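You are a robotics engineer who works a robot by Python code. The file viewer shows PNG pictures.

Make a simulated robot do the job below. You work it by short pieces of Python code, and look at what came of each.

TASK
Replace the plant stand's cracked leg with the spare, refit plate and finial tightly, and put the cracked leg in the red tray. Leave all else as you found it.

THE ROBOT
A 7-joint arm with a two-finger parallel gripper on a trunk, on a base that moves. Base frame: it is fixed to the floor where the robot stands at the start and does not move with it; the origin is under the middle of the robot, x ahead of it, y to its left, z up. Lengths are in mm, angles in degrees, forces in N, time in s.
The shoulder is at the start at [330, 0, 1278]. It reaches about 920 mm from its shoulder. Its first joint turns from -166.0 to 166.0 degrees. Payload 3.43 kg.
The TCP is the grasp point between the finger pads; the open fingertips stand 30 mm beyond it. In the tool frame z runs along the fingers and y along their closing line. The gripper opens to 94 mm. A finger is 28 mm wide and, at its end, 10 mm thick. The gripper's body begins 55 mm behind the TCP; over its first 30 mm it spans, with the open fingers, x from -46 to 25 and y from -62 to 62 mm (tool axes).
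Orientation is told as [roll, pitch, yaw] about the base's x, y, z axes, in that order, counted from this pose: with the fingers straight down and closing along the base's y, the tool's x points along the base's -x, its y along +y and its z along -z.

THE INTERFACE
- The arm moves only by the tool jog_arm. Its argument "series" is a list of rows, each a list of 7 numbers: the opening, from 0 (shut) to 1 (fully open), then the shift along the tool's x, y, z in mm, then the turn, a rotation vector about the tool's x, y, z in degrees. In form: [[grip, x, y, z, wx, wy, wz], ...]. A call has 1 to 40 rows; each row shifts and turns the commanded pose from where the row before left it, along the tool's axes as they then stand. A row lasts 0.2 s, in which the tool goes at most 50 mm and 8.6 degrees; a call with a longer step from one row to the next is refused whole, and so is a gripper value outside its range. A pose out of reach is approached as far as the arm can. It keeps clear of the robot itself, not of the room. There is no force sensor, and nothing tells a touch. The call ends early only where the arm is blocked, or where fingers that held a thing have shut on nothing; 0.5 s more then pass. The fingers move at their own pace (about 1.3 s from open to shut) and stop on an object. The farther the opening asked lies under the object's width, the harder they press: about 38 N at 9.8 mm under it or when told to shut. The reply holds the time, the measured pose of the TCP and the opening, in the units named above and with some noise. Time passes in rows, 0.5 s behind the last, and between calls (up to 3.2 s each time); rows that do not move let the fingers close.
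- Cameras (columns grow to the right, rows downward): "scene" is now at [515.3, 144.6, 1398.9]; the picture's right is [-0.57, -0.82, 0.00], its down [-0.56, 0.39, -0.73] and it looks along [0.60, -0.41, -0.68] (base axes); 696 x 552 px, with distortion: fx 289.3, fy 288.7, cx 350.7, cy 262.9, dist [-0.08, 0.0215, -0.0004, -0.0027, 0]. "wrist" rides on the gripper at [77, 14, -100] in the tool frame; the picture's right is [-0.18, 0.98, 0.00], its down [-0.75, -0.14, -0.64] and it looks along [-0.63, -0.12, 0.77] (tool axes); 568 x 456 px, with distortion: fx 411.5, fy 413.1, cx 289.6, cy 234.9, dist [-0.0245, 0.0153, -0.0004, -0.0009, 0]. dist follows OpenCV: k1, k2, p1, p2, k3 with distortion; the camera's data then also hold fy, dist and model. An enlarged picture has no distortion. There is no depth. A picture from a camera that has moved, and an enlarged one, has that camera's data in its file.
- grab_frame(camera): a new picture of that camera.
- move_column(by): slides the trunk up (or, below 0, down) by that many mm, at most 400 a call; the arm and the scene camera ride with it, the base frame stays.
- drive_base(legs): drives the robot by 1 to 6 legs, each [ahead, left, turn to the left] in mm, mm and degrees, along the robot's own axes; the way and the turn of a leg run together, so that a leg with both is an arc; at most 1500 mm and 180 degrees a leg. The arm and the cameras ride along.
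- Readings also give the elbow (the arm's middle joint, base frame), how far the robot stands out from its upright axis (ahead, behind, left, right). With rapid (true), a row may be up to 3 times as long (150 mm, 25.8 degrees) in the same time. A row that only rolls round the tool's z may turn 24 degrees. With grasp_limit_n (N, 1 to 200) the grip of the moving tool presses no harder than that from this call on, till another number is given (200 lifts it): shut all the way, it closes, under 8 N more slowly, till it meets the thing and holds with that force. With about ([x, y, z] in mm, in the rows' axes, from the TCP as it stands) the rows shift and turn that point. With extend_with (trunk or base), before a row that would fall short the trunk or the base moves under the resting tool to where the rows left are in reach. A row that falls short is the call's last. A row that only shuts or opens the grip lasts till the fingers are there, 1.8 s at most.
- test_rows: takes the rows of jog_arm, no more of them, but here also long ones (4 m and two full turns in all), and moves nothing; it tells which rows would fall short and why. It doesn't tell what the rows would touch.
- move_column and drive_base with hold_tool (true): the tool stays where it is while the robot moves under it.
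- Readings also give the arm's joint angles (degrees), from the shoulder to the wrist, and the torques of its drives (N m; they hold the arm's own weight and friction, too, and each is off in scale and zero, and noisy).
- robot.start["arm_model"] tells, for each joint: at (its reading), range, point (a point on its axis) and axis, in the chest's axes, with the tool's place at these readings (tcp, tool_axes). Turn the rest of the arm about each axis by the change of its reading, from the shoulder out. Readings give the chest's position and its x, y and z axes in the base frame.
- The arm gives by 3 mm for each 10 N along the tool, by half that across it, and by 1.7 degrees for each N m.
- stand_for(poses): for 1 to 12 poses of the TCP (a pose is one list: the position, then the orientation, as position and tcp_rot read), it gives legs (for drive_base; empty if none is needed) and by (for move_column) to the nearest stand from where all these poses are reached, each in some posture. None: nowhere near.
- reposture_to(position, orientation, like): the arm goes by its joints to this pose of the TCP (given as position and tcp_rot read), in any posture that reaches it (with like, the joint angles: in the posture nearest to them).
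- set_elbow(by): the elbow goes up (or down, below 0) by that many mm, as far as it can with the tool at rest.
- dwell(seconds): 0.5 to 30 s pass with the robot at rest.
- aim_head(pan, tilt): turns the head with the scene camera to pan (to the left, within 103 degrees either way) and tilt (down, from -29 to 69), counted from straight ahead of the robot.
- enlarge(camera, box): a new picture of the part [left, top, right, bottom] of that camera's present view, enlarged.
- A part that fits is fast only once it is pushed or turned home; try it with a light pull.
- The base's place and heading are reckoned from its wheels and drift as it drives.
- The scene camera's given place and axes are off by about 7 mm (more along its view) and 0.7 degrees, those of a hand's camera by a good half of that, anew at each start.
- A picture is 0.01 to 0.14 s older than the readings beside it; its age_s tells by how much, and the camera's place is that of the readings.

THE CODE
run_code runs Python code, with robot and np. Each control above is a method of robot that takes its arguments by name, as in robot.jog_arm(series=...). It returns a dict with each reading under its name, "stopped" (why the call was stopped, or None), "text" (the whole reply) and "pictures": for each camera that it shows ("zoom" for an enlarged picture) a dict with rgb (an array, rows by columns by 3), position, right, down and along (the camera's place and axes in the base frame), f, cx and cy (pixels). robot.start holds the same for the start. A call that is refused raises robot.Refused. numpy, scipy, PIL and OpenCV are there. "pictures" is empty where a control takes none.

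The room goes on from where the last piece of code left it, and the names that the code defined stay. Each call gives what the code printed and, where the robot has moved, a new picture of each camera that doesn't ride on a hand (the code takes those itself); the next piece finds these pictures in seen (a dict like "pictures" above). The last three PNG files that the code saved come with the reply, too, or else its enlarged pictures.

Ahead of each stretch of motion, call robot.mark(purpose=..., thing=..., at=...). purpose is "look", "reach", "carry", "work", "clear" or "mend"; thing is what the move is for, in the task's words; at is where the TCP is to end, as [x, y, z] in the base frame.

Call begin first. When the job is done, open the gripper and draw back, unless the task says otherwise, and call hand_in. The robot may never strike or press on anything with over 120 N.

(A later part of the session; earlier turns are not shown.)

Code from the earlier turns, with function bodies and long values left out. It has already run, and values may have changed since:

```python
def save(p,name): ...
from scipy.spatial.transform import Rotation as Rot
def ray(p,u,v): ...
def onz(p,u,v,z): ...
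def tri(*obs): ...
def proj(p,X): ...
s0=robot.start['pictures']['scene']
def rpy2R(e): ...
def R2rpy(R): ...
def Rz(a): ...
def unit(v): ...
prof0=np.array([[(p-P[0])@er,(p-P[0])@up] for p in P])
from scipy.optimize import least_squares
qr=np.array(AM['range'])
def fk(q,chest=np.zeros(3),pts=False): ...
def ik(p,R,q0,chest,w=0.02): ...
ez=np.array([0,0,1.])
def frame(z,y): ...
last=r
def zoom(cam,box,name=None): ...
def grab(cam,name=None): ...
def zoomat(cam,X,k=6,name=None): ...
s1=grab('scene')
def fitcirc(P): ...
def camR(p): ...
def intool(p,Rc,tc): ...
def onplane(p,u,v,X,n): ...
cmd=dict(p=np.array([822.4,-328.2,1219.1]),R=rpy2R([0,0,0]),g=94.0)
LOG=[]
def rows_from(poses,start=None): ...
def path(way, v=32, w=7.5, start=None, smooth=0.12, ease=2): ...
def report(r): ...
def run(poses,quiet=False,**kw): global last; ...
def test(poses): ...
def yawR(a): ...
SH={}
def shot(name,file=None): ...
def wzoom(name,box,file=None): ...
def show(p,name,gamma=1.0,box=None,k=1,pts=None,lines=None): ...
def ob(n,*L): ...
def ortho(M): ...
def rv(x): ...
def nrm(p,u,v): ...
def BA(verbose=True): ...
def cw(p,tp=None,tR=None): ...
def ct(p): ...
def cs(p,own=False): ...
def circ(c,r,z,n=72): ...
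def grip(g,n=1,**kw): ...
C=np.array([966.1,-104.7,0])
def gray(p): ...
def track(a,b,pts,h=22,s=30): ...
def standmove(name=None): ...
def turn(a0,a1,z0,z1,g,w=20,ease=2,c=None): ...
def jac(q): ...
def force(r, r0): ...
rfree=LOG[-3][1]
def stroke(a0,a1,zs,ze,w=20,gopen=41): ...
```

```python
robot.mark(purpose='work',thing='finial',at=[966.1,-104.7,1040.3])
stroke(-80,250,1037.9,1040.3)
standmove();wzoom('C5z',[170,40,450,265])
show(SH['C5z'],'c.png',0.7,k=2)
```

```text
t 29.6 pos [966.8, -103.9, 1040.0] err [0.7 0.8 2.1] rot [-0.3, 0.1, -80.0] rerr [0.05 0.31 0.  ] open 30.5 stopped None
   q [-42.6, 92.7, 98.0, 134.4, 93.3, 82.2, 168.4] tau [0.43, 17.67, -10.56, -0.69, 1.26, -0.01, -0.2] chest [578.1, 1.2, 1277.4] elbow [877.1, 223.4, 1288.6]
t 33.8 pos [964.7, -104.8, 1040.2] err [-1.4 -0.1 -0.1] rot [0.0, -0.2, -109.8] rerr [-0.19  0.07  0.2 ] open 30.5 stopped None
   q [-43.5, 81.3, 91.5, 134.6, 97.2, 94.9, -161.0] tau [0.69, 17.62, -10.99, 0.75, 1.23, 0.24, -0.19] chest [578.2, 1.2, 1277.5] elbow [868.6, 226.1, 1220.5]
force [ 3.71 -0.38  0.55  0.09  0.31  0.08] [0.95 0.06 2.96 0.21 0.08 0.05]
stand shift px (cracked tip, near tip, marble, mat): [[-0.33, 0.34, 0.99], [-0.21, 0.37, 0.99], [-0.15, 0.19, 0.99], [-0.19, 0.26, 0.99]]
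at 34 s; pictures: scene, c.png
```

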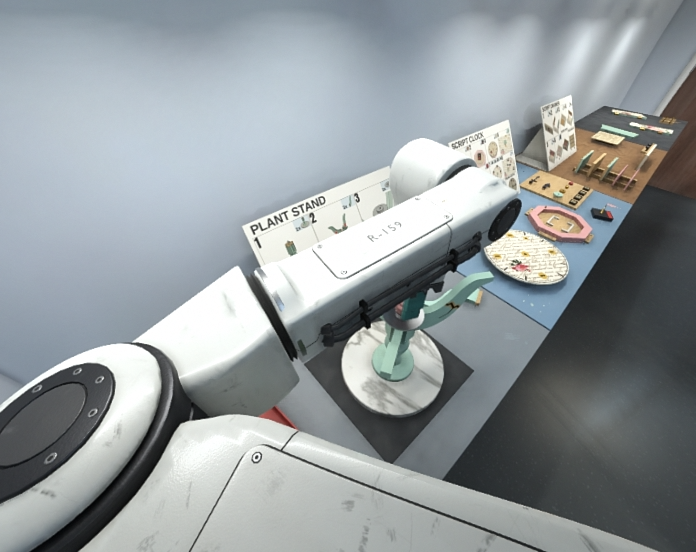

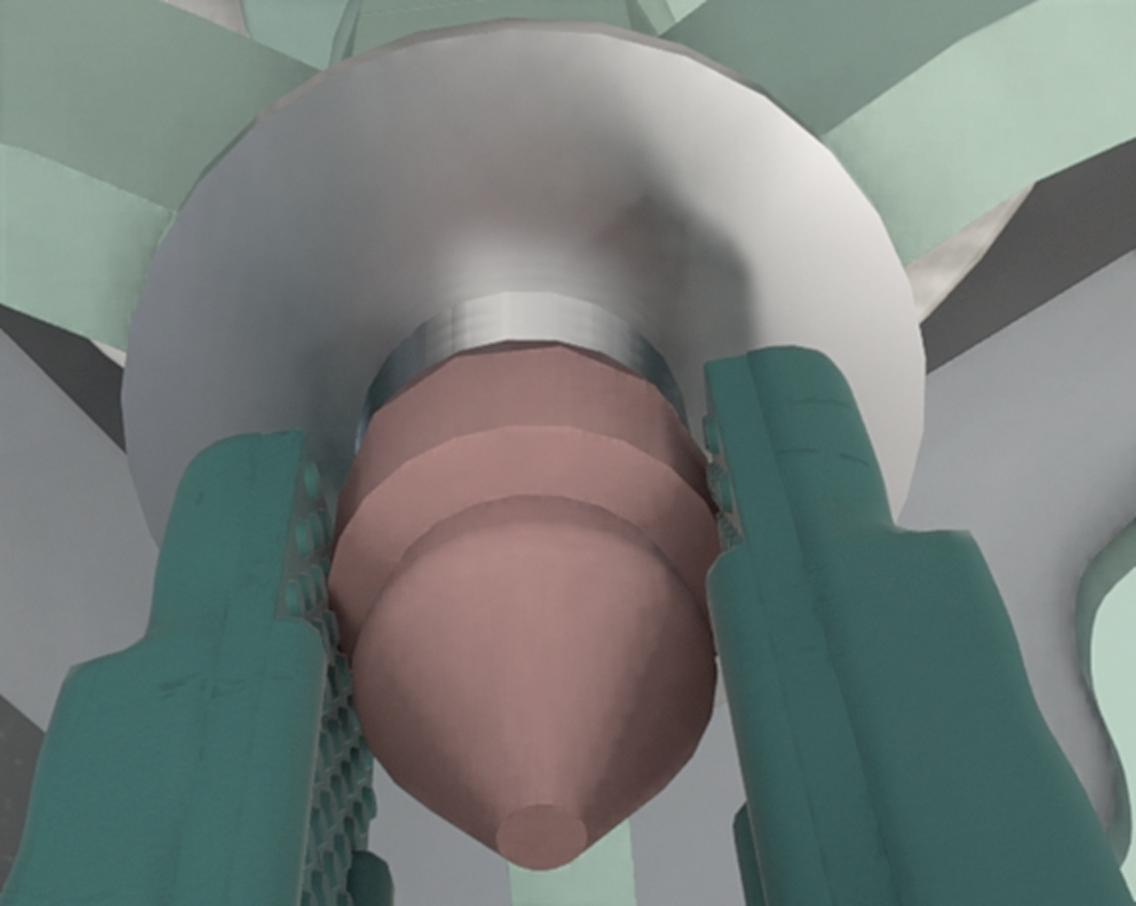

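```python
from scipy.ndimage import map_coordinates,gaussian_filter
def edges(p,cam,curve,search=6,thr=2.0):
    # strongest colour edge near each projected curve point
    im=gaussian_filter(np.asarray(p['rgb']).astype(float),(0.8,0.8,0));uv=proj(cam,curve);t=np.gradient(uv,axis=0);n=np.c_[t[:,1],-t[:,0]];n/=np.linalg.norm(n,axis=1)[:,None]
    s=np.arange(-search,search+.01,.25);out=[]
    for i,(q,m) in enumerate(zip(uv,n)):
        L=q+s[:,None]*m
        if L.min()<1 or L[:,0].max()>im.shape[1]-2 or L[:,1].max()>im.shape[0]-2: continue
        v=np.stack([map_coordinates(im[...,c],[L[:,1],L[:,0]],order=1) for c in range(3)],1);g=np.linalg.norm(gaussian_filter(v,(2,0),order=(1,0)),axis=1)*4
        j=g.argmax()
        if g[j]>thr and 0<j<len(s)-1: out.append((i,L[j],m))
    return out
def fitcurve(p,cam,fn,x0,search=(14,5,3),prior=None):
    x=np.array(x0,float)
    for s in search:
        E=edges(p,cam,fn(x),s);I=[e[0] for e in E];Q=np.array([e[1] for e in E]);N=np.array([e[2] for e in E])
        f=lambda y:np.r_[((proj(cam,fn(y))[I]-Q)*N).sum(1),[] if prior is None else (y-x0)/np.array(prior)]
        r=least_squares(f,x,loss='cauchy',f_scale=.7);x=r.x
    return x,float(np.median(np.abs(r.fun))),len(I)
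for n,(u,v) in dict(C1z=(541,850),C3z=(544,851),C4z=(542,846),C5z=(541,837)).items():
    p=SH[n];cam=ct(p)
    ft=onplane(cam,u/2-.25,v/2-.25,[0,0,0],[1,0,0])
    x,e,k=fitcurve(p,cam,lambda x:circ(x,36.0,x[2],120),[0,0,41.5])
    print(n,'cmd z',p['tp'][2],'fin top in tool',ft,'plate',x,round(e,2),k,'diff',round(x[2]-ft[2],2))
for a,b in (('C3z','C4z'),('C4z','C5z')): print(track(SH[a],SH[b],[[163,42],[415,76],[333,27],[60,186],[462,165],[271,420]],h=12,s=12))
for c,r in LOG[-8:]: print(c['p'],fk(r['joint angles'],np.array(r['chest position']))[0])
```

```text
C1z cmd z 1036.0 fin top in tool [ 0.   -0.12 -8.66] plate [-0.29 -0.02 40.52] 0.3 85 diff 49.17
C3z cmd z 1037.8 fin top in tool [ 0.    0.08 -8.79] plate [-0.16 -0.17 41.46] 0.36 86 diff 50.25
C4z cmd z 1039.8 fin top in tool [ 0.   -0.04 -8.28] plate [ 0.06 -0.1  43.12] 0.35 82 diff 51.4
C5z cmd z 1040.3 fin top in tool [ 0.   -0.08 -7.38] plate [ 0.42 -0.14 44.73] 0.31 83 diff 52.11
[[ 0.84 -5.07  0.98]
 [-1.17 -4.74  0.99]
 [ 0.07 -4.53  0.97]
 [ 0.83 -4.78  0.96]
 [-1.01 -2.93  1.  ]
 [-0.09 -3.23  0.84]]
[[ -0.46  -4.21   0.93]
 [ -2.03  -5.97   1.  ]
 [ -0.07  -5.06   0.99]
 [ -0.02  -2.82   0.96]
 [ -1.27  -2.66   0.99]
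 [-10.   -12.     0.52]]
[ 966.6 -104.5 1036. ] [ 966.41 -103.66 1035.55]
[ 966.1 -104.7 1036. ] [ 965.95 -103.87 1035.53]
[ 966.1 -104.7 1036. ] [ 966.03 -103.24 1035.5 ]
[ 966.1 -104.7 1037.8] [ 966.3  -103.29 1037.05]
[ 966.1 -104.7 1037.1] [ 966.12 -104.37 1037.  ]
[ 966.1 -104.7 1039.8] [ 965.73 -103.77 1038.43]
[ 966.1 -104.7 1037.9] [ 966.04 -104.72 1038.7 ]
[ 966.1 -104.7 1040.3] [ 966.11 -103.91 1039.87]
at 34 s; pictures: none, as the robot has not moved
```

```python
def platefit(n,z0):
    p=wzoom(n,[170,40,450,265]);x,e,k=fitcurve(p,ct(p),lambda x:circ(x,36.0,x[2],120),[0,0,z0]);print(n,'plate in tool',x,round(e,2),k,'fk',fk(last['joint angles'],np.array(last['chest position']))[0]);return x
run([(C+ez*1041.1,cmd['R'],0),(C+ez*1041.9,cmd['R'],0)])
print(force(last,rfree));platefit('C6z',45.5);standmove()
show(SH['C6z'],'c.png',0.7,k=2)
```

```text
t 34.4 pos [964.7, -104.8, 1040.2] err [-1.4 -0.1 -1.7] rot [-0.1, -0.2, -109.8] rerr [-0.15  0.16  0.2 ] open 30.5 stopped None
   q [-43.5, 81.3, 91.5, 134.7, 97.1, 94.9, -161.0] tau [0.71, 19.15, -12.84, 0.97, 1.31, 0.17, -0.05] chest [578.4, 1.2, 1277.4] elbow [868.6, 226.1, 1220.5]
[ 0.73  0.26  8.96  0.14  0.24 -0.07]
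C6z plate in tool [ 0.42 -0.12 44.69] 0.29 83 fk [ 965.41 -104.12 1039.74]
stand shift px (cracked tip, near tip, marble, mat): [[-0.13, 0.27, 0.99], [0.47, 0.63, 0.98], [-0.33, 0.38, 0.98], [-0.1, 0.35, 0.99]]
at 34 s; pictures: scene, c.png
```

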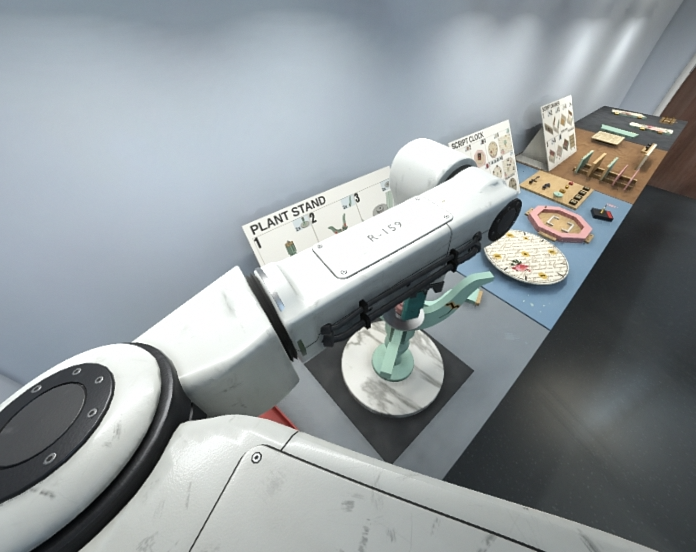

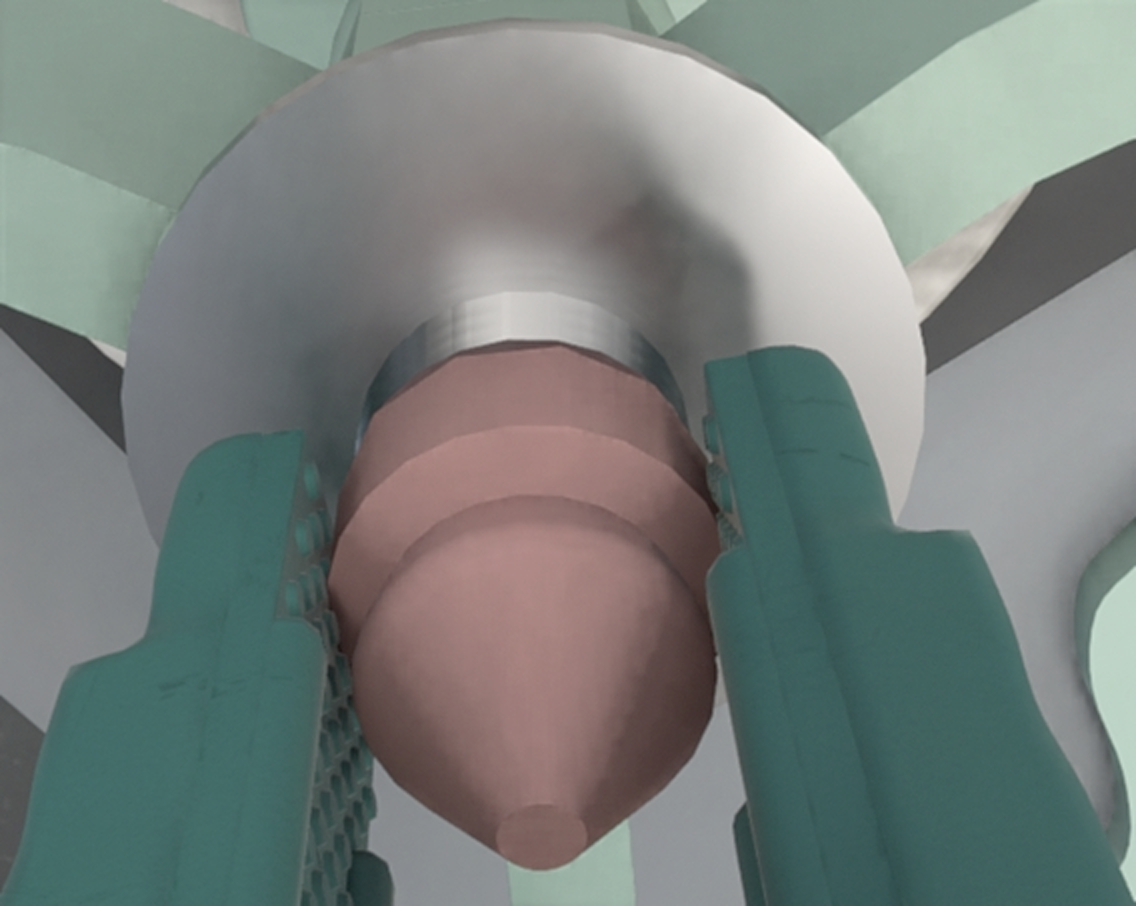

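```python
robot.mark(purpose='work',thing='finial',at=[966.1,-104.7,1041.3])
stroke(-80,250,1038.3,1041.3)
standmove();platefit('C7z',45.5)
print(fk(LOG[-2][1]['joint angles'],np.array(LOG[-2][1]['chest position']))[0])
show(SH['C7z'],'c.png',0.7,k=2)
```

```text
t 39.9 pos [966.4, -104.3, 1039.2] err [0.3 0.4 0.9] rot [0.0, 0.1, -79.9] rerr [0.1  0.02 0.1 ] open 29.5 stopped None
   q [-42.7, 92.7, 97.8, 134.6, 93.5, 82.5, 168.0] tau [0.31, 16.62, -9.58, 0.67, 0.44, -0.09, -0.07] chest [578.7, 1.2, 1276.4] elbow [877.8, 225.1, 1289.6]
t 44.1 pos [966.5, -103.6, 1040.6] err [ 0.4  1.1 -0.7] rot [-0.2, 0.1, -109.8] rerr [0.16 0.15 0.2 ] open 29.4 stopped None
   q [-43.3, 81.8, 91.5, 134.6, 96.8, 94.8, -161.2] tau [1.75, 16.99, -12.47, 2.17, 0.61, -0.25, -0.15] chest [578.9, 1.2, 1276.9] elbow [869.2, 224.5, 1224.9]
force [ 0.16  0.25 -0.81 -0.07  0.33 -0.03] [-2.69 -1.93  7.73  0.12  0.21  0.02]
stand shift px (cracked tip, near tip, marble, mat): [[0.65, 0.01, 0.99], [0.26, -0.01, 0.99], [0.28, -0.12, 0.99], [0.28, 0.09, 0.99]]
C7z plate in tool [-0.09 -0.03 45.28] 0.34 81 fk [ 966.51 -104.22 1040.65]
[ 966.86 -104.06 1039.13]
at 44 s; pictures: scene, c.png
```

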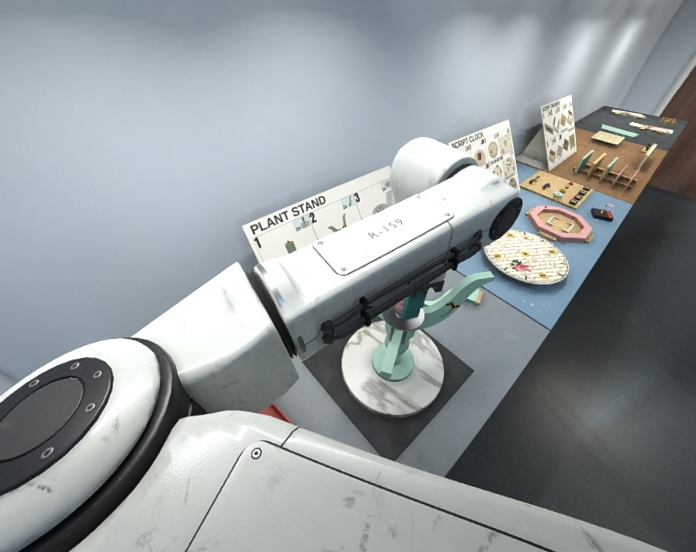

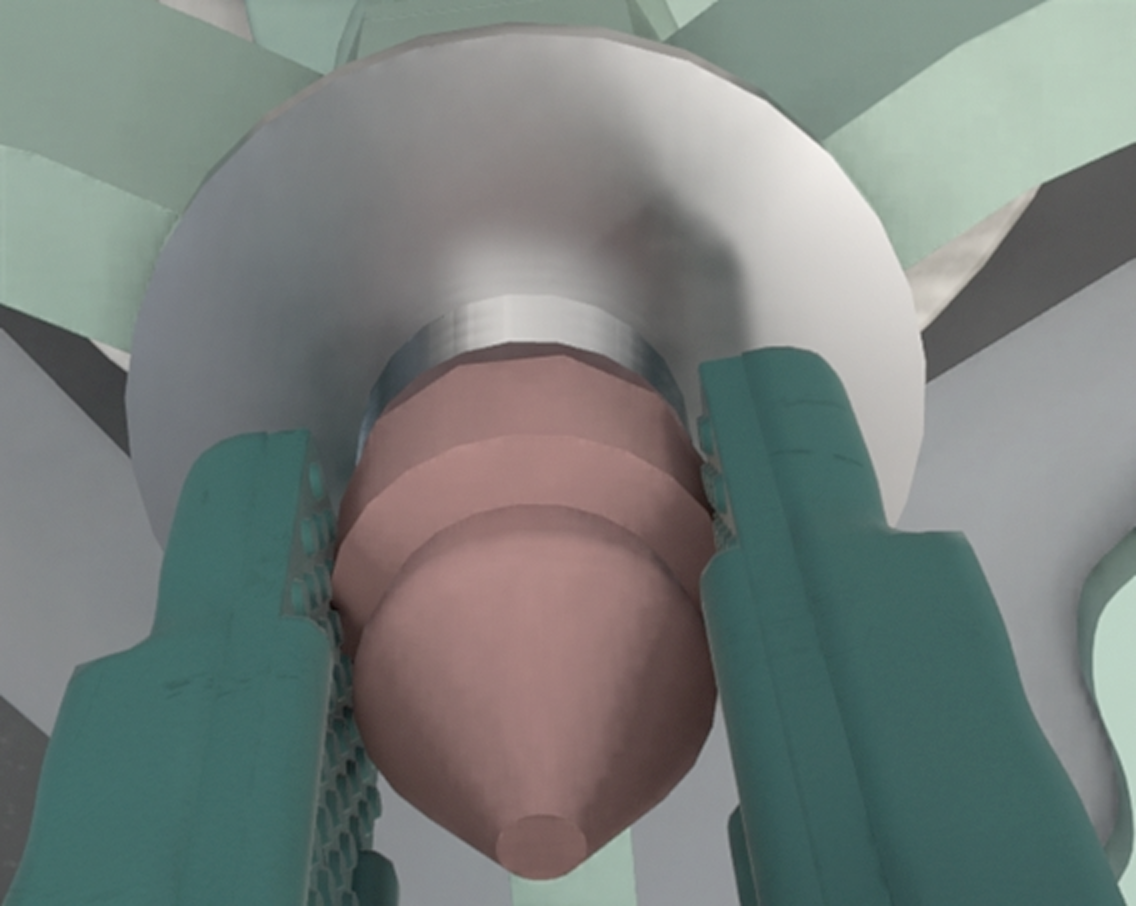

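```python
NS=4
for k in range(3):
    zs=1038.3+1.15*(NS-3)
    robot.mark(purpose='work',thing='finial',at=[966.1,-104.7,zs+3.2])
    stroke(-80,250,zs,zs+3.2);NS+=1
    standmove();x=platefit('C8z',45.3+1.15*(NS-4)+.7);F=force(last,rfree)
    ex=x[2]+x[0]*-1.0-(45.3+1.15*(NS-4));print(NS,'excess rise',ex)
    if F[2]<5.5 or ex>1.0: break
show(SH['C8z'],'c.png',0.7,k=2)
```

```text
t 48.9 pos [967.1, -105.3, 1041.4] err [ 1.   -0.6   1.95] rot [0.0, 0.1, -80.1] rerr [ 0.1   0.02 -0.1 ] open 30.8 stopped None
   q [-42.7, 92.7, 96.9, 134.7, 93.0, 83.2, 168.1] tau [0.76, 16.86, -9.51, 0.75, 0.34, -0.06, -0.13] chest [578.4, 0.7, 1274.0] elbow [873.9, 222.9, 1286.3]
t 53.1 pos [966.4, -104.3, 1044.2] err [0.3  0.4  1.55] rot [-0.1, 0.1, -109.8] rerr [0.13 0.06 0.2 ] open 30.8 stopped None
   q [-43.3, 82.6, 91.5, 134.7, 96.3, 94.2, -161.4] tau [0.52, 17.51, -10.57, 0.55, 0.8, 0.03, -0.11] chest [578.0, 0.4, 1279.6] elbow [870.6, 224.9, 1227.9]
force [-0.29 -0.18 -0.51  0.04  0.34  0.02] [ 0.7   0.11  1.98  0.05  0.28 -0.01]
stand shift px (cracked tip, near tip, marble, mat): [[-0.66, 1.06, 0.99], [0.13, 1.01, 0.99], [0.38, 0.66, 0.99], [-0.41, 0.78, 0.99]]
C8z plate in tool [ 0.15 -0.24 49.44] 0.28 80 fk [ 965.63 -105.12 1045.8 ]
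5 excess rise 2.8409681149167554
at 53 s; pictures: scene, c.png
```

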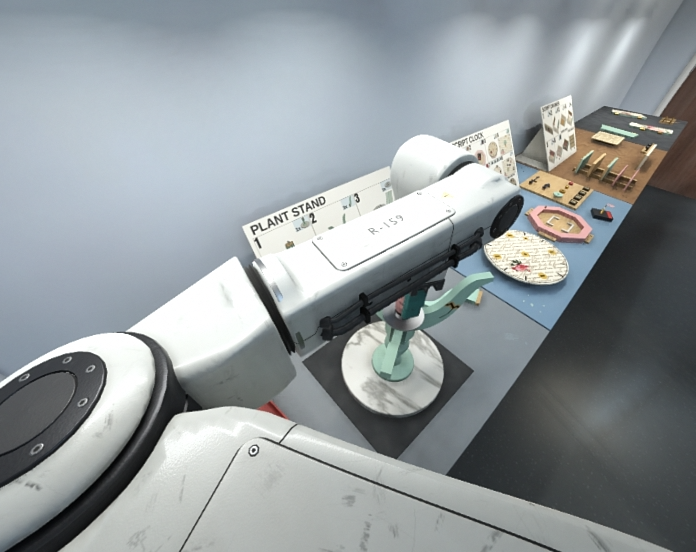

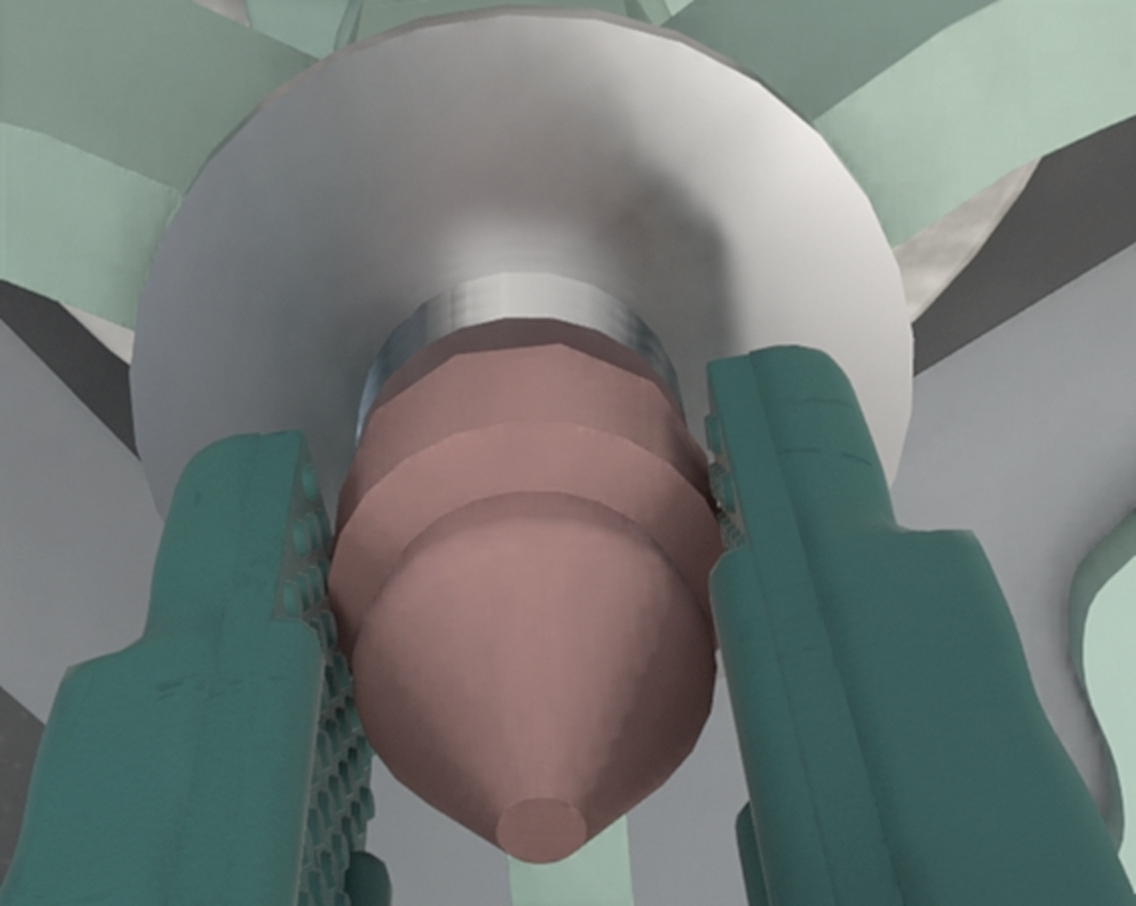

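```python
CH=np.array([578.2,1.2,1277.4])
def fkp(r=None): r=last if r is None else r; return fk(r['joint angles'],CH)[0]
for c,r in LOG: print(c['p'],np.array(r['position'])-c['p'],fkp(r)-c['p'],r['trunk travel left (down, up)'])
PF=np.array([840,150,0.]);PP=np.array([820,232,0.])
robot.mark(purpose='carry',thing='finial',at=[840,150,832])
run([(C+ez*1044.5,cmd['R'],0),(C+ez*1046.5,cmd['R'],0)])
F=force(last,rfree);print(F,fkp())
if F[2]<7:
    run(path([(C+ez*1075,None,0)],v=14));print(fkp())
    shot('D');wzoom('Dz',[170,0,450,225]);show(SH['Dz'],'c.png',0.7,k=2);standmove('b.png')
    ps=path([(C+ez*1115+np.array([-10,15,0]),yawR(245),0),(PF+ez*1110+np.array([20,0,0]),yawR(200),0),(PF+ez*860,yawR(180),0),(PF+ez*832,None,0)],v=40)
    test(ps)
```

```text
[ 935. -135. 1160.] [ 0.   0.9 -0.8] [-0.91  1.09  0.12] [-473.0, 137.0]
[ 965.  -104.5 1085. ] [ 0.7 -0.5 -2.3] [-0.06  0.33 -0.4 ] [-473.0, 137.0]
[ 966.6 -104.5 1036. ] [ 0.3  0.6 -1.2] [-0.19  0.74 -0.25] [-473.0, 137.0]
[ 966.1 -104.7 1036. ] [ 0.3  0.8 -0.9] [-0.25  0.73 -0.17] [-473.0, 137.0]
[ 966.1 -104.7 1036. ] [ 0.4  0.9 -0.9] [-0.07  1.26 -0.9 ] [-473.0, 137.0]
[ 966.1 -104.7 1037.8] [-0.5  1.2 -0.2] [ 0.2   1.41 -0.85] [-473.0, 137.0]
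[ 966.1 -104.7 1037.1] [-0.2  1.   0.8] [ 0.02  0.33 -0.5 ] [-473.0, 137.0]
[ 966.1 -104.7 1039.8] [ 0.3  1.3 -0.2] [-0.67  0.83 -1.47] [-473.0, 137.0]
[ 966.1 -104.7 1037.9] [0.7 0.8 2.1] [ 0.04 -0.02  0.8 ] [-473.0, 137.0]
[ 966.1 -104.7 1040.3] [-1.4 -0.1 -0.1] [ 0.01  0.79 -0.53] [-473.0, 137.0]
[ 966.1 -104.7 1041.9] [-1.4 -0.1 -1.7] [-0.89  0.58 -2.16] [-473.0, 137.0]
[ 966.1 -104.7 1038.3] [0.3 0.4 0.9] [0.26 0.64 1.83] [-473.0, 137.0]
[ 966.1 -104.7 1041.3] [ 0.4  1.1 -0.7] [-0.29  0.48 -0.15] [-473.0, 137.0]
[ 966.1  -104.7  1039.45] [ 1.   -0.6   1.95] [0.37 0.1  5.48] [-473.0, 137.0]
[ 966.1  -104.7  1042.65] [0.3  0.4  1.55] [-0.27  0.38  0.95] [-473.0, 137.0]
t 53.8 pos [965.4, -105.1, 1047.9] err [-0.7 -0.4  1.4] rot [0.0, 0.0, -109.9] rerr [0.  0.  0.1] open 30.8 stopped None
   q [-43.3, 83.0, 90.9, 134.9, 95.6, 94.4, -161.5] tau [0.67, 17.5, -10.46, 0.88, 0.81, 0.04, -0.11] chest [578.0, 0.4, 1279.6] elbow [871.6, 225.6, 1230.5]
[ 0.12 -0.04  2.04  0.09  0.2  -0.01] [ 965.22 -104.13 1047.98]
t 55.2 pos [966.2, -105.2, 1076.1] err [ 0.1 -0.5  1.1] rot [0.0, 0.1, -110.0] rerr [ 0.09 -0.03 -0.  ] open 30.8 stopped None
   q [-42.9, 85.4, 86.8, 134.9, 91.1, 95.6, -161.8] tau [-0.09, 17.78, -10.45, -0.22, 0.8, 0.05, -0.03] chest [578.0, 0.4, 1279.6] elbow [872.2, 227.5, 1247.3]
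[ 966.41 -104.76 1076.13]
stand shift px (cracked tip, near tip, marble, mat): [[-0.7, 1.05, 0.99], [0.14, 0.98, 0.99], [0.4, 0.66, 0.98], [-0.43, 0.78, 0.99]]
17 rows: would fall short: row 6, 7, 8, 9, 10, 11, 12, 13, 14, 15, 16, 17 (row 6: joint 4 at its end (1 is at the shoulder); short by 39.0 mm and 7.0 degrees; another posture of the arm reaches the last pose; with extend_with the robot looks for a place from which the rows are in reach)
at 55 s; pictures: scene, c.png, b.png
```

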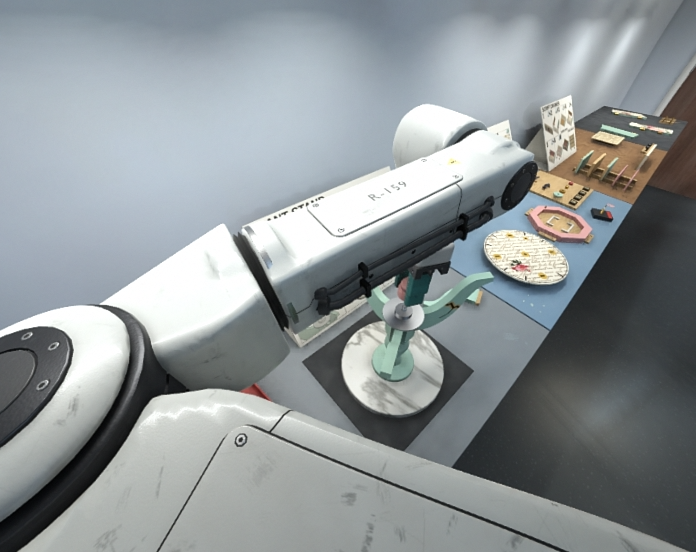

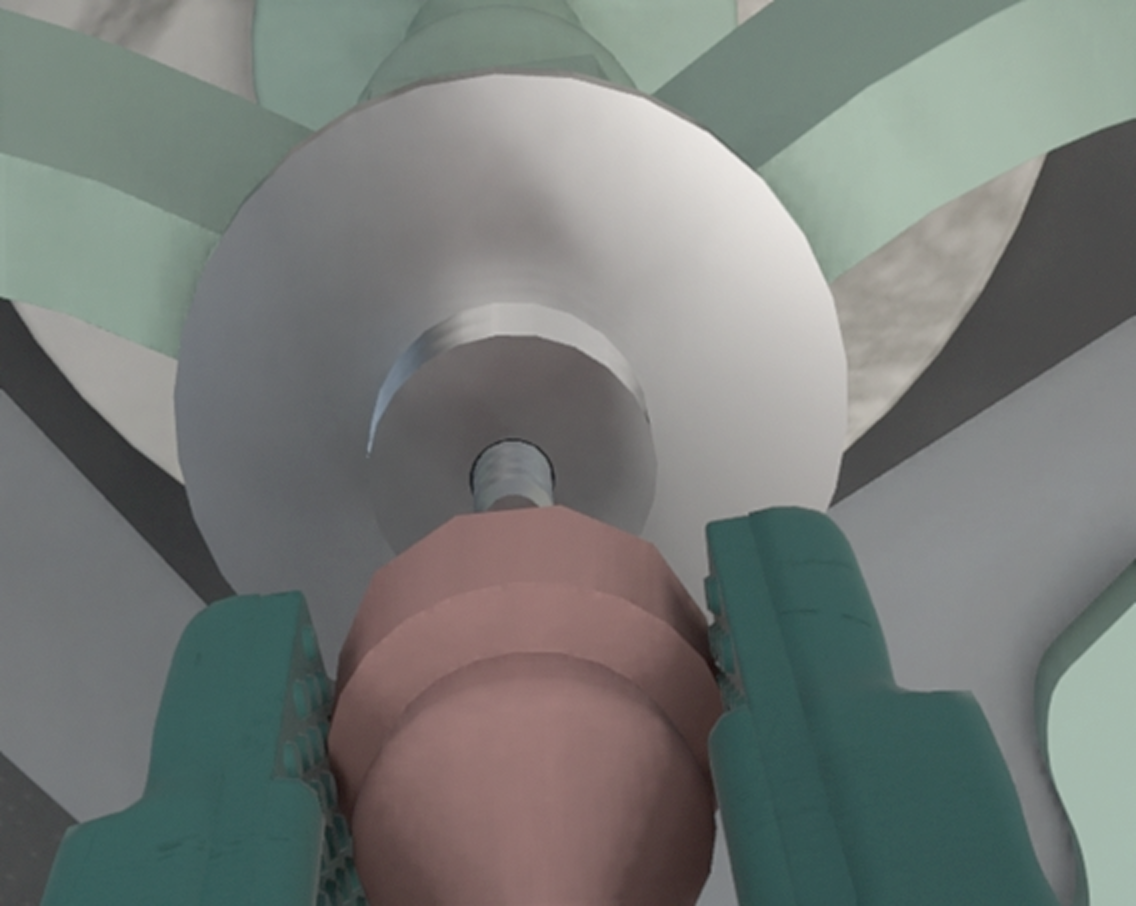

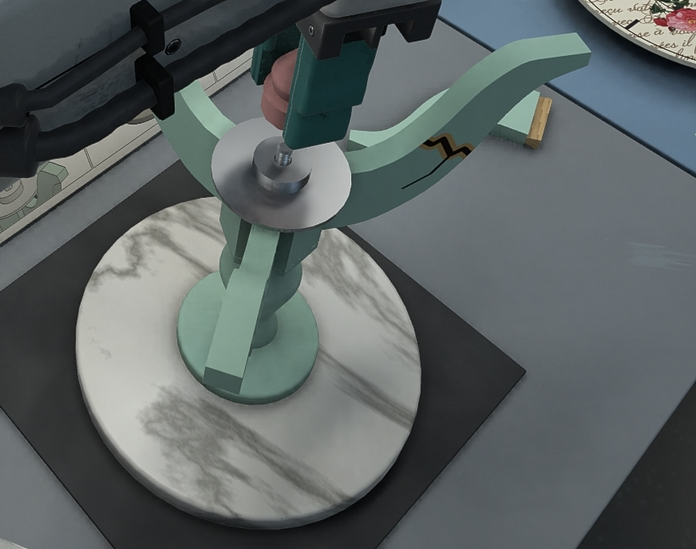

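```python
cmd['p']=cmd['p']+np.array([0,-0.3,1.3])
sD=grab('scene');c=cs(sD)
p_,R_,JP=fk(last['joint angles'],CH,True);print(JP)
print('disc',onz(c,521,185,JP[5][2]),'cyl far',onz(c,394,140,JP[5][2]),onz(c,420,108,JP[5][2]+30))
for z in (825,830):
    T=np.array([onz(cs(s1),u,v,z) for u,v in [(162,429),(239,367),(311,443),(227,533)]]);print(T,T.mean(0))
for n,(u,v) in dict(corner=(75,405),left=(88,550),front1=(390,550),front2=(520,374),card=(301,348),matL=(303,363),matN=(390,464)).items(): print(n,onz(cs(s1),u,v,800))
print('card top L',tri((cs(s0,True),208,180),(cs(s1),243,224)))
# overlay the arm's skeleton
def armpts(q,ch=CH):
    p,R,J=fk(q,ch,True);qq=np.array(q,float);qq[5]+=1;a6=unit(Rot.from_matrix(fk(qq)[1]@R.T).as_rotvec())
    return p,R,J,a6
p,R,J,a6=armpts(last['joint angles']);print(a6)
def ring(c,n,r):
    u=unit(np.cross(n,[.1,.2,.9]));v=np.cross(n,u);a=np.linspace(0,2*np.pi,40)[:,None];return c+r*(np.cos(a)*u+np.sin(a)*v)
show(sD,'a.png',k=2,lines=[proj(c,np.linspace(J[3],J[5],20)),proj(c,np.linspace(J[5],p,20)),proj(c,ring(J[5]-a6*80,a6,35)),proj(c,ring(J[5],ez,45))])
```

```text
[[ 577.9     1.2  1377.7 ]
 [ 577.91    1.19 1277.7 ]
 [ 659.18   76.79 1268.81]
 [ 874.46  225.66 1250.06]
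 [ 908.55  119.66 1259.54]
 [ 966.05 -105.   1281.13]
 [ 966.16 -104.89 1211.13]]
disc [ 867.84 -104.1  1281.13] cyl far [1007.1   -80.5  1281.13] [1003.54 -111.26 1311.13]
[[1100.62  335.29  825.  ]
 [1141.15  171.95  825.  ]
 [ 928.24  117.34  825.  ]
 [ 890.76  281.81  825.  ]] [1015.19  226.6   825.  ]
[[1097.72  333.61  830.  ]
 [1137.9   171.7   830.  ]
 [ 926.85  117.57  830.  ]
 [ 889.7   280.6   830.  ]] [1013.05  225.87  830.  ]
corner [1263.96  488.59  800.  ]
left [995.89 466.25 800.  ]
front1 [736.79  91.97 800.  ]
front2 [ 785.67 -323.5   800.  ]
card [1122.53   37.03  800.  ]
matL [1086.52   51.15  800.  ]
matN [825.16  18.78 800.  ]
card top L (array([1286.36,   51.9 , 1057.19]), [3.2, 3.2])
[ 1.   -0.03  0.  ]
at 55 s; pictures: a.png
```

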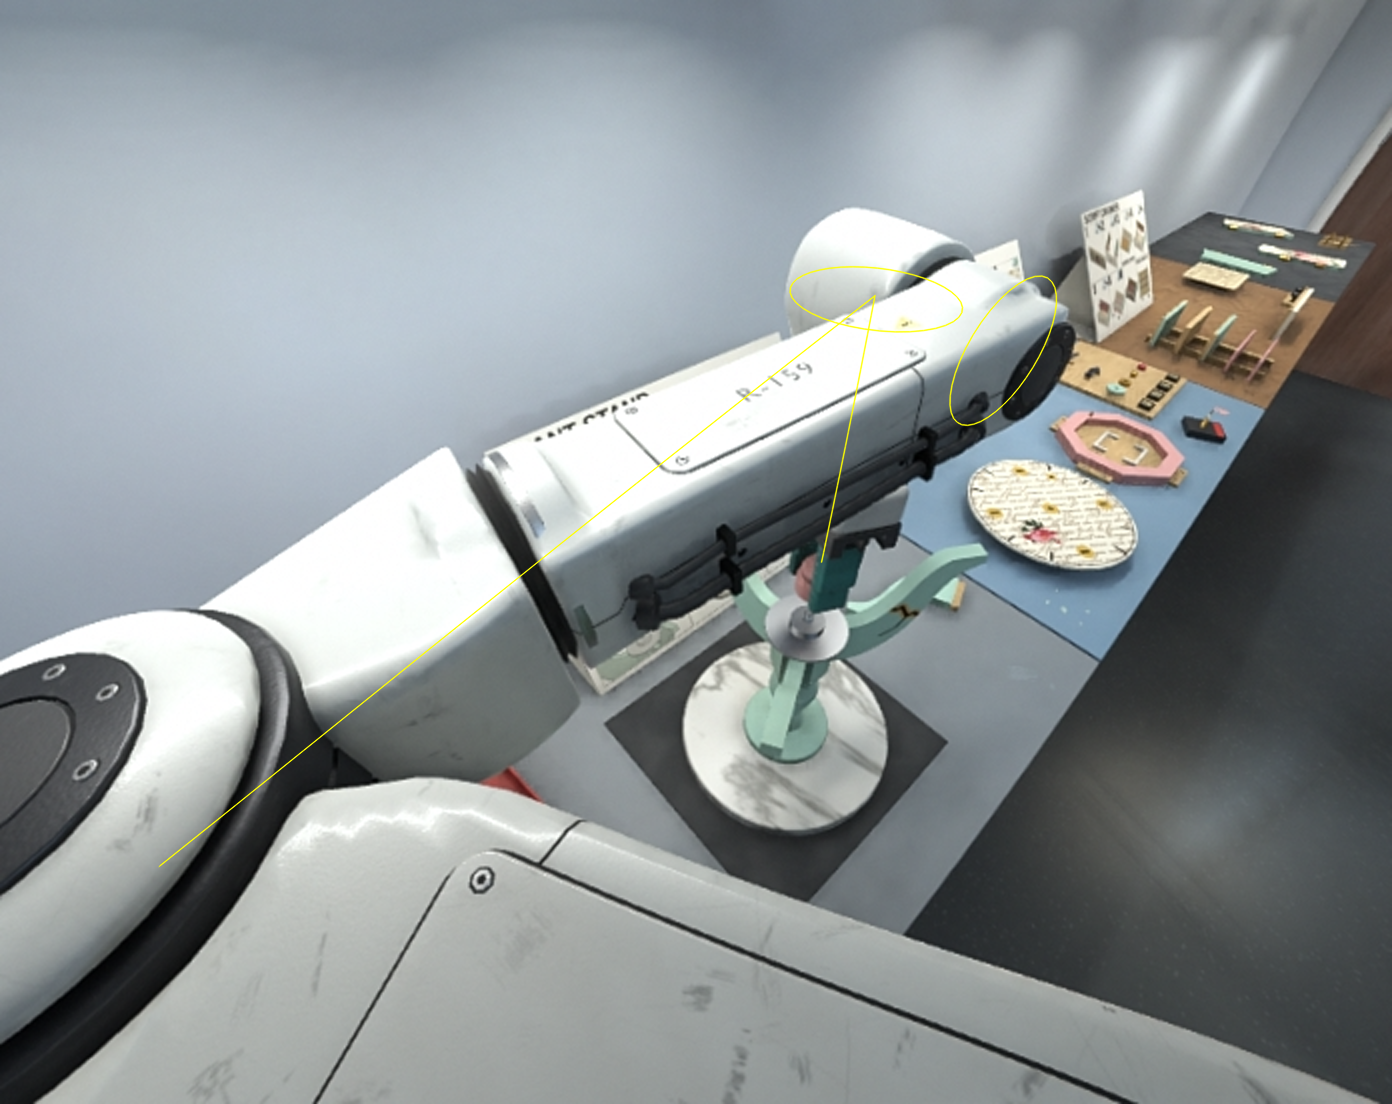

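```python
AZ=-113.8
def dirv(a): return np.array([np.cos(np.radians(a)),np.sin(np.radians(a)),0])
def legpts(a,r0=26,z0=991): return np.array([C+dirv(a)*(r0+x)+ez*(z0+y) for x,y in prof0])
def standpts(legs=(0,1,2)):
    L=[legpts(AZ+120*k) for k in legs]+[circ(C,110,820,36),circ(C,30,990,8),circ(C,30,940,8),circ(C,22,900,8),C[None]+ez*1020];return np.vstack(L)
cardp=np.array([np.array([1122,37,800])+s*np.array([48,-418,0])+t*np.array([164,15,257]) for s in np.linspace(0,1,20) for t in np.linspace(0,1,15)])
def segd(P,a,b):
    t=np.clip((P-a)@(b-a)/max((b-a)@(b-a),1e-9),0,1);return np.linalg.norm(P-a-t[:,None]*(b-a),axis=1).min()
def boxd(Pl,lo,hi): return np.linalg.norm(np.maximum(0,np.maximum(np.array(lo)-Pl,Pl-np.array(hi))),axis=1).min()
def clear(q,legs=(0,1,2),ch=CH):
    p,R,J,a6=armpts(q,ch);O=np.vstack([standpts(legs),cardp])
    caps=dict(upper=(J[1],J[3],62),elbow=(J[3],J[3],72),fore1=(J[3],J[4],55),fore=(J[4],J[5]-a6*60,50),wrist=(J[5],p-R[:,2]*110,52),cam=(p+R@[88,15,-108],p+R@[75,13,-100],28))
    d={k:segd(O,a,b)-r-7 for k,(a,b,r) in caps.items()}
    d['body']=boxd((O-p)@R,[-46,-62,-110],[25,62,-55])-7
    d['wall']=min((488.6+(a[0]-1264)*.1)-a[1]-r for a,b,r in caps.values())
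    d['table']=min([x[2]-r-800 for a,b,r in caps.values() for x in (a,b) if x[0]+r>748-0.118*x[1]]+[999])
    return d,J
def sim(poses,legs=(0,1,2),q0=None,verbose=False,ch=CH):
    q=np.array(last['joint angles'] if q0 is None else q0,float);mn={};Q=[];me=0
    for p,R,g in poses:
        q,e=ik(p,R,q,ch,w=0.05);me=max(me,e);d,J=clear(q,legs,ch);Q.append(q)
        for k in d: mn[k]=min(mn.get(k,1e9),d[k])
        if verbose: print(p.round(0),q.round(0),J[3].round(0),round(e,1),min(d,key=d.get),round(min(d.values())))
    Q=np.array(Q);print('  ikerr',round(me,1),{k:int(v) for k,v in mn.items()},'\n  qend',q.round(0),'elbow',J[3].round(0),'margin',np.minimum(Q-qr[:,0],qr[:,1]-Q).min(0).round(0));return q
for P_ in ([1075,103],[1000,92],[1120,110],[850,150],[860,200]):
    P_=np.r_[P_,0.];print(P_)
    via=P_ if P_[0]>900 else np.array([950,170,0])
    ps=path([(C+ez*1100+unit(via-C)*25,yawR(246),0),(via+ez*1080,yawR(215),0),(P_+ez*900,yawR(210),0),(P_+ez*832,None,0)],v=40);sim(ps);test(ps)
```

```text
[1075.  103.    0.]
  ikerr 0.0 {'upper': 187, 'elbow': 199, 'fore1': 144, 'fore': 85, 'wrist': 72, 'cam': 64, 'body': 40, 'wall': 67, 'table': 90} 
  qend [-58.  67. 108.  99. 116.  77. -77.] elbow [ 787.  269. 1125.] margin [104.  37.  39.  13.  48.  18.  13.]
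15 rows: every row is in reach
[1000.   92.    0.]
  ikerr 0.0 {'upper': 196, 'elbow': 211, 'fore1': 165, 'fore': 26, 'wrist': 84, 'cam': 99, 'body': 61, 'wall': 37, 'table': 90} 
  qend [-68.  67. 114. 114. 122.  79. -85.] elbow [ 737.  298. 1117.] margin [96. 38. 33. 12. 42. 18. 13.]
14 rows: every row is in reach
[1120.  110.    0.]
  ikerr 0.0 {'upper': 164, 'elbow': 169, 'fore1': 135, 'fore': 99, 'wrist': 44, 'cam': 57, 'body': 18, 'wall': 89, 'table': 90} 
  qend [-52.  68. 104.  88. 112.  76. -72.] elbow [ 818.  245. 1130.] margin [109.  37.  43.  13.  52.  18.  13.]
16 rows: every row is in reach
[850. 150.   0.]
  ikerr 0.0 {'upper': 196, 'elbow': 211, 'fore1': 170, 'fore': 64, 'wrist': 78, 'cam': 117, 'body': 57, 'wall': -8, 'table': 90} 
  qend [-97.  66. 129. 134. 134.  82. -79.] elbow [ 569.  333. 1107.] margin [67. 38. 18.  5. 30. 17. 12.]
17 rows: every row is in reach
[860. 200.   0.]
  ikerr 0.0 {'upper': 197, 'elbow': 212, 'fore1': 171, 'fore': 93, 'wrist': 92, 'cam': 118, 'body': 75, 'wall': -10, 'table': 90} 
  qend [-99.  67. 125. 129. 130.  80. -70.] elbow [ 555.  336. 1115.] margin [65. 38. 22.  8. 34. 17. 13.]
16 rows: every row is in reach
at 55 s; pictures: scene
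```

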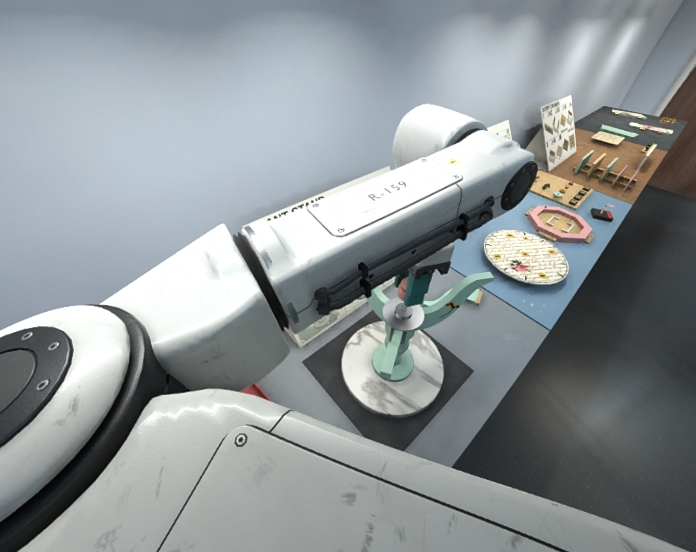

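```python
PF=np.array([1022,90,0.]);PP=np.array([1090,103,0.])
ps=path([(C+ez*1088+unit(PF-C)*25,yawR(246),0),(PF+ez*1050,yawR(215),0),(PF+ez*880,yawR(197),0),(PF+ez*840,None,0)],v=38,ease=3);sim(ps)
robot.mark(purpose='carry',thing='finial',at=[1022,90,832])
rA=run(ps);print(fkp())
shot('E','a.png');zE=zoomat('scene',PF+ez*820,5,'b.png')
```

```text
ikerr 0.0 {'upper': 194, 'elbow': 208, 'fore1': 160, 'fore': 43, 'wrist': 91, 'cam': 72, 'body': 59, 'wall': 47, 'table': 98} 
  qend [-64.  70. 114. 111. 118.  77. -72.] elbow [ 761.  294. 1136.] margin [99. 38. 33. 12. 46. 19. 13.]
t 58.6 pos [1020.7, 91.2, 839.6] err [-1.3  1.2 -0.4] rot [-0.1, -0.1, -162.9] rerr [0.07 0.12 0.1 ] open 30.8 stopped None
   q [-64.6, 68.1, 112.1, 111.3, 118.8, 79.2, -71.0] tau [0.08, 17.38, -10.06, 3.3, 0.96, -0.07, -0.14] chest [578.4, 0.6, 1277.0] elbow [753.4, 291.2, 1125.8]
[1021.34   92.06  840.98]
at 59 s; pictures: scene, a.png, b.png
```

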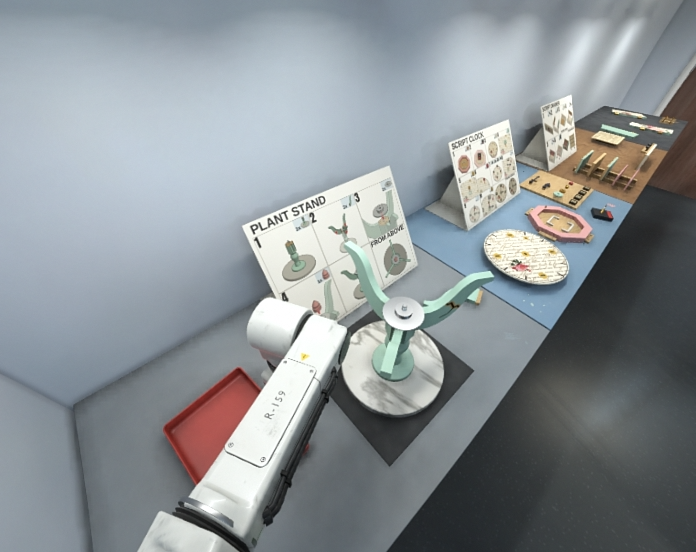

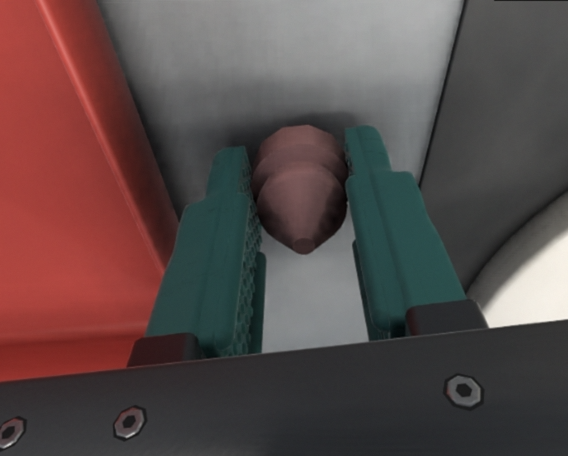

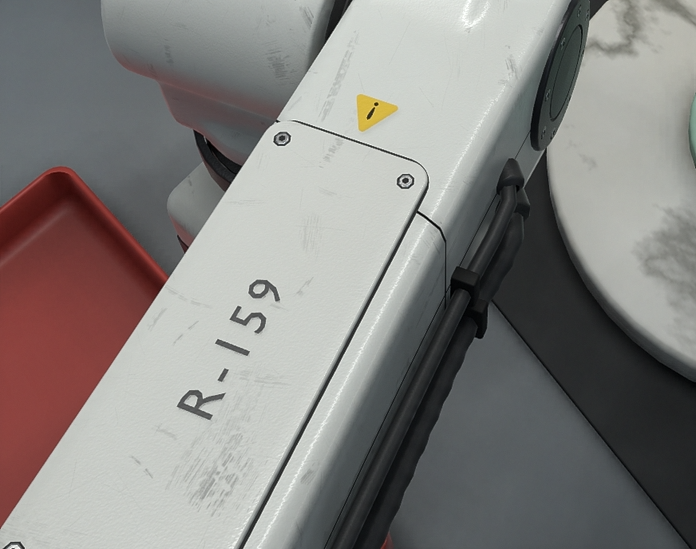

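```python
zStud=zoom('scene',[348,266,464,358],'a.png')
r=run(path([(PF+ez*832,None,0)],v=4,ease=1));F=force(r,rA);print(F,fkp())
while F[2]>-2.5 and cmd['p'][2]>828:
    r=run([(cmd['p']-ez*1.2,cmd['R'],0)]);F=force(r,rA);print(F,fkp())
wzoom('Ez',[170,40,450,265],'b.png');
```

```text
t 59.5 pos [1022.7, 90.8, 833.2] err [0.7 0.8 1.2] rot [-0.2, -0.1, -162.8] rerr [0.16 0.15 0.2 ] open 30.8 stopped None
   q [-64.4, 67.5, 112.7, 110.5, 119.5, 78.6, -70.9] tau [0.41, 17.22, -9.86, 3.24, 0.88, -0.1, -0.03] chest [578.4, 0.6, 1277.0] elbow [755.7, 289.8, 1122.9]
[ 0.24 -0.2  -0.68 -0.    0.05 -0.1 ] [1021.3    91.2   833.45]
t 60.0 pos [1021.0, 90.2, 831.7] err [-1.   0.2  0.9] rot [-0.2, -0.1, -162.8] rerr [0.16 0.15 0.2 ] open 30.8 stopped None
   q [-64.4, 67.4, 112.7, 110.4, 119.6, 78.5, -70.8] tau [0.23, 16.93, -9.5, 3.39, 0.89, -0.14, -0.14] chest [578.3, 0.6, 1277.1] elbow [755.7, 289.8, 1122.9]
[-0.15 -0.44 -1.29  0.03 -0.05 -0.  ] [1021.69   91.05  832.84]
t 60.3 pos [1021.0, 90.2, 831.7] err [-1.   0.2  2.1] rot [-0.1, 0.0, -162.8] rerr [0.1  0.03 0.2 ] open 30.8 stopped None
   q [-64.4, 67.4, 112.7, 110.4, 119.6, 78.5, -70.8] tau [0.87, 15.77, -9.32, 2.7, 0.75, -0.26, -0.07] chest [578.2, 0.6, 1277.1] elbow [755.6, 289.4, 1120.9]
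[ 1.46 -0.98 -4.21  0.04  0.12 -0.06] [1021.69   91.05  832.84]
at 60 s; pictures: scene, a.png, b.png
```

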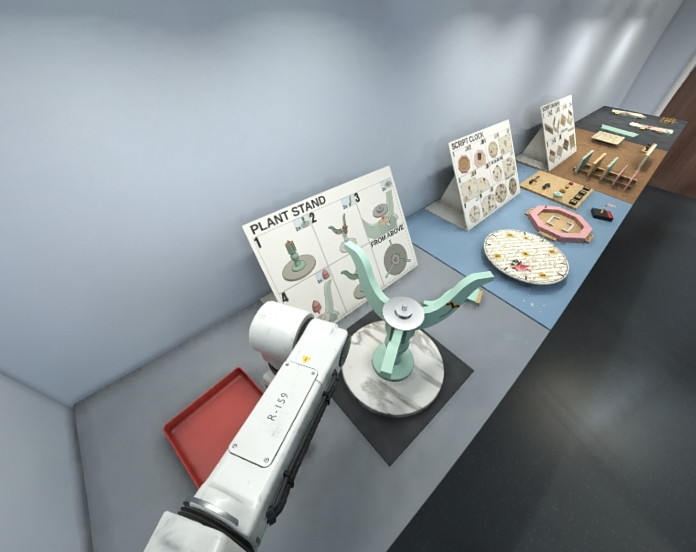

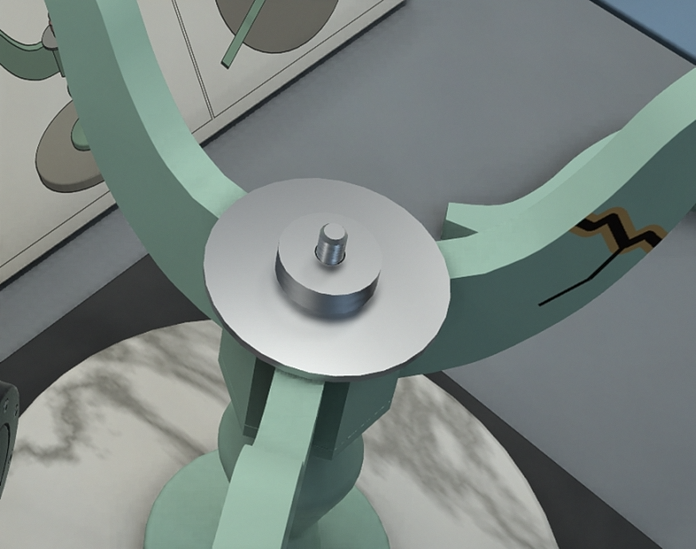

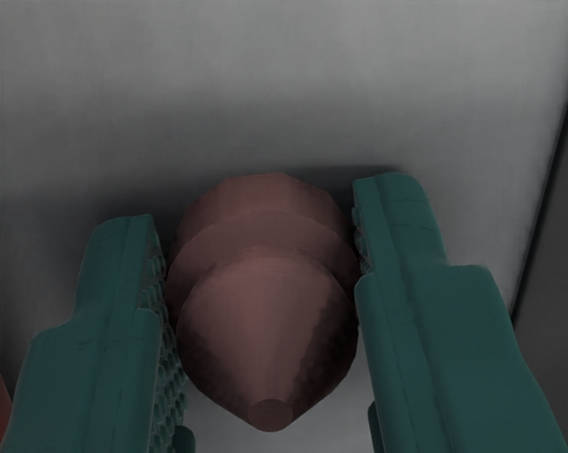

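```python
robot.mark(purpose='clear',thing='finial',at=[1022,90,900])
run([(cmd['p'],cmd['R'],44)])
robot.mark(purpose='reach',thing='plate',at=[966.1,-104.7,1026.5])
ps=path([(PF+ez*1030,None,44),(C+ez*1070+unit(PF-C)*25,None,44),(C+ez*1050,None,44)],v=38,ease=3);sim(ps)
print(np.array([p[0] for p in ps[-7:]]))
rfree2=run(ps);x=platefit('P0z',55);standmove()
show(SH['P0z'],'a.png',0.7,k=2,lines=[proj(ct(SH['P0z']),c) for c in (circ(x,36,x[2]),circ(x,15,x[2]-10),circ(x,3.2,x[2]-21))])
```

```text
t 61.5 pos [1022.4, 90.5, 829.5] err [ 0.4  0.5 -0.1] rot [-0.1, -0.1, -162.9] rerr [0.07 0.12 0.1 ] open 43.6 stopped None
   q [-64.2, 67.2, 112.8, 110.1, 119.7, 78.3, -70.7] tau [0.16, 18.13, -10.03, 3.13, 0.86, 0.05, -0.1] chest [578.3, 0.6, 1277.0] elbow [753.7, 286.5, 1121.9]
  ikerr 0.0 {'upper': 181, 'elbow': 191, 'fore1': 142, 'fore': 42, 'wrist': 76, 'cam': 57, 'body': 45, 'wall': 49, 'table': 97} 
  qend [ -43.   83.   91.  135.   95.   94. -108.] elbow [ 872.  226. 1233.] margin [99. 40. 35. 12. 45. 20. 64.]
[[1010.02   48.28 1039.78]
 [ 999.88   12.95 1048.06]
 [ 989.74  -22.37 1056.34]
 [ 979.7   -57.34 1062.97]
 [ 972.52  -82.34 1062.43]
 [ 968.13  -97.63 1055.88]
 [ 966.1  -104.7  1050.  ]]
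t 64.8 pos [966.1, -102.3, 1051.1] err [0.  2.4 1.1] rot [-0.2, 0.0, -162.8] rerr [0.19 0.06 0.2 ] open 43.7 stopped None
   q [-43.4, 83.2, 90.5, 134.7, 95.1, 94.5, -108.2] tau [0.25, 16.4, -9.87, 0.53, 0.99, -0.14, -0.08] chest [577.9, 1.2, 1277.8] elbow [873.2, 224.3, 1234.8]
P0z plate in tool [-1.31  0.39 56.05] 0.32 101 fk [ 966.11 -102.96 1050.79]
stand shift px (cracked tip, near tip, marble, mat): [[-0.45, 1.08, 0.99], [0.35, 0.76, 0.99], [0.63, 1.07, 0.98], [-0.31, 0.65, 0.99]]
at 65 s; pictures: scene, a.png
```

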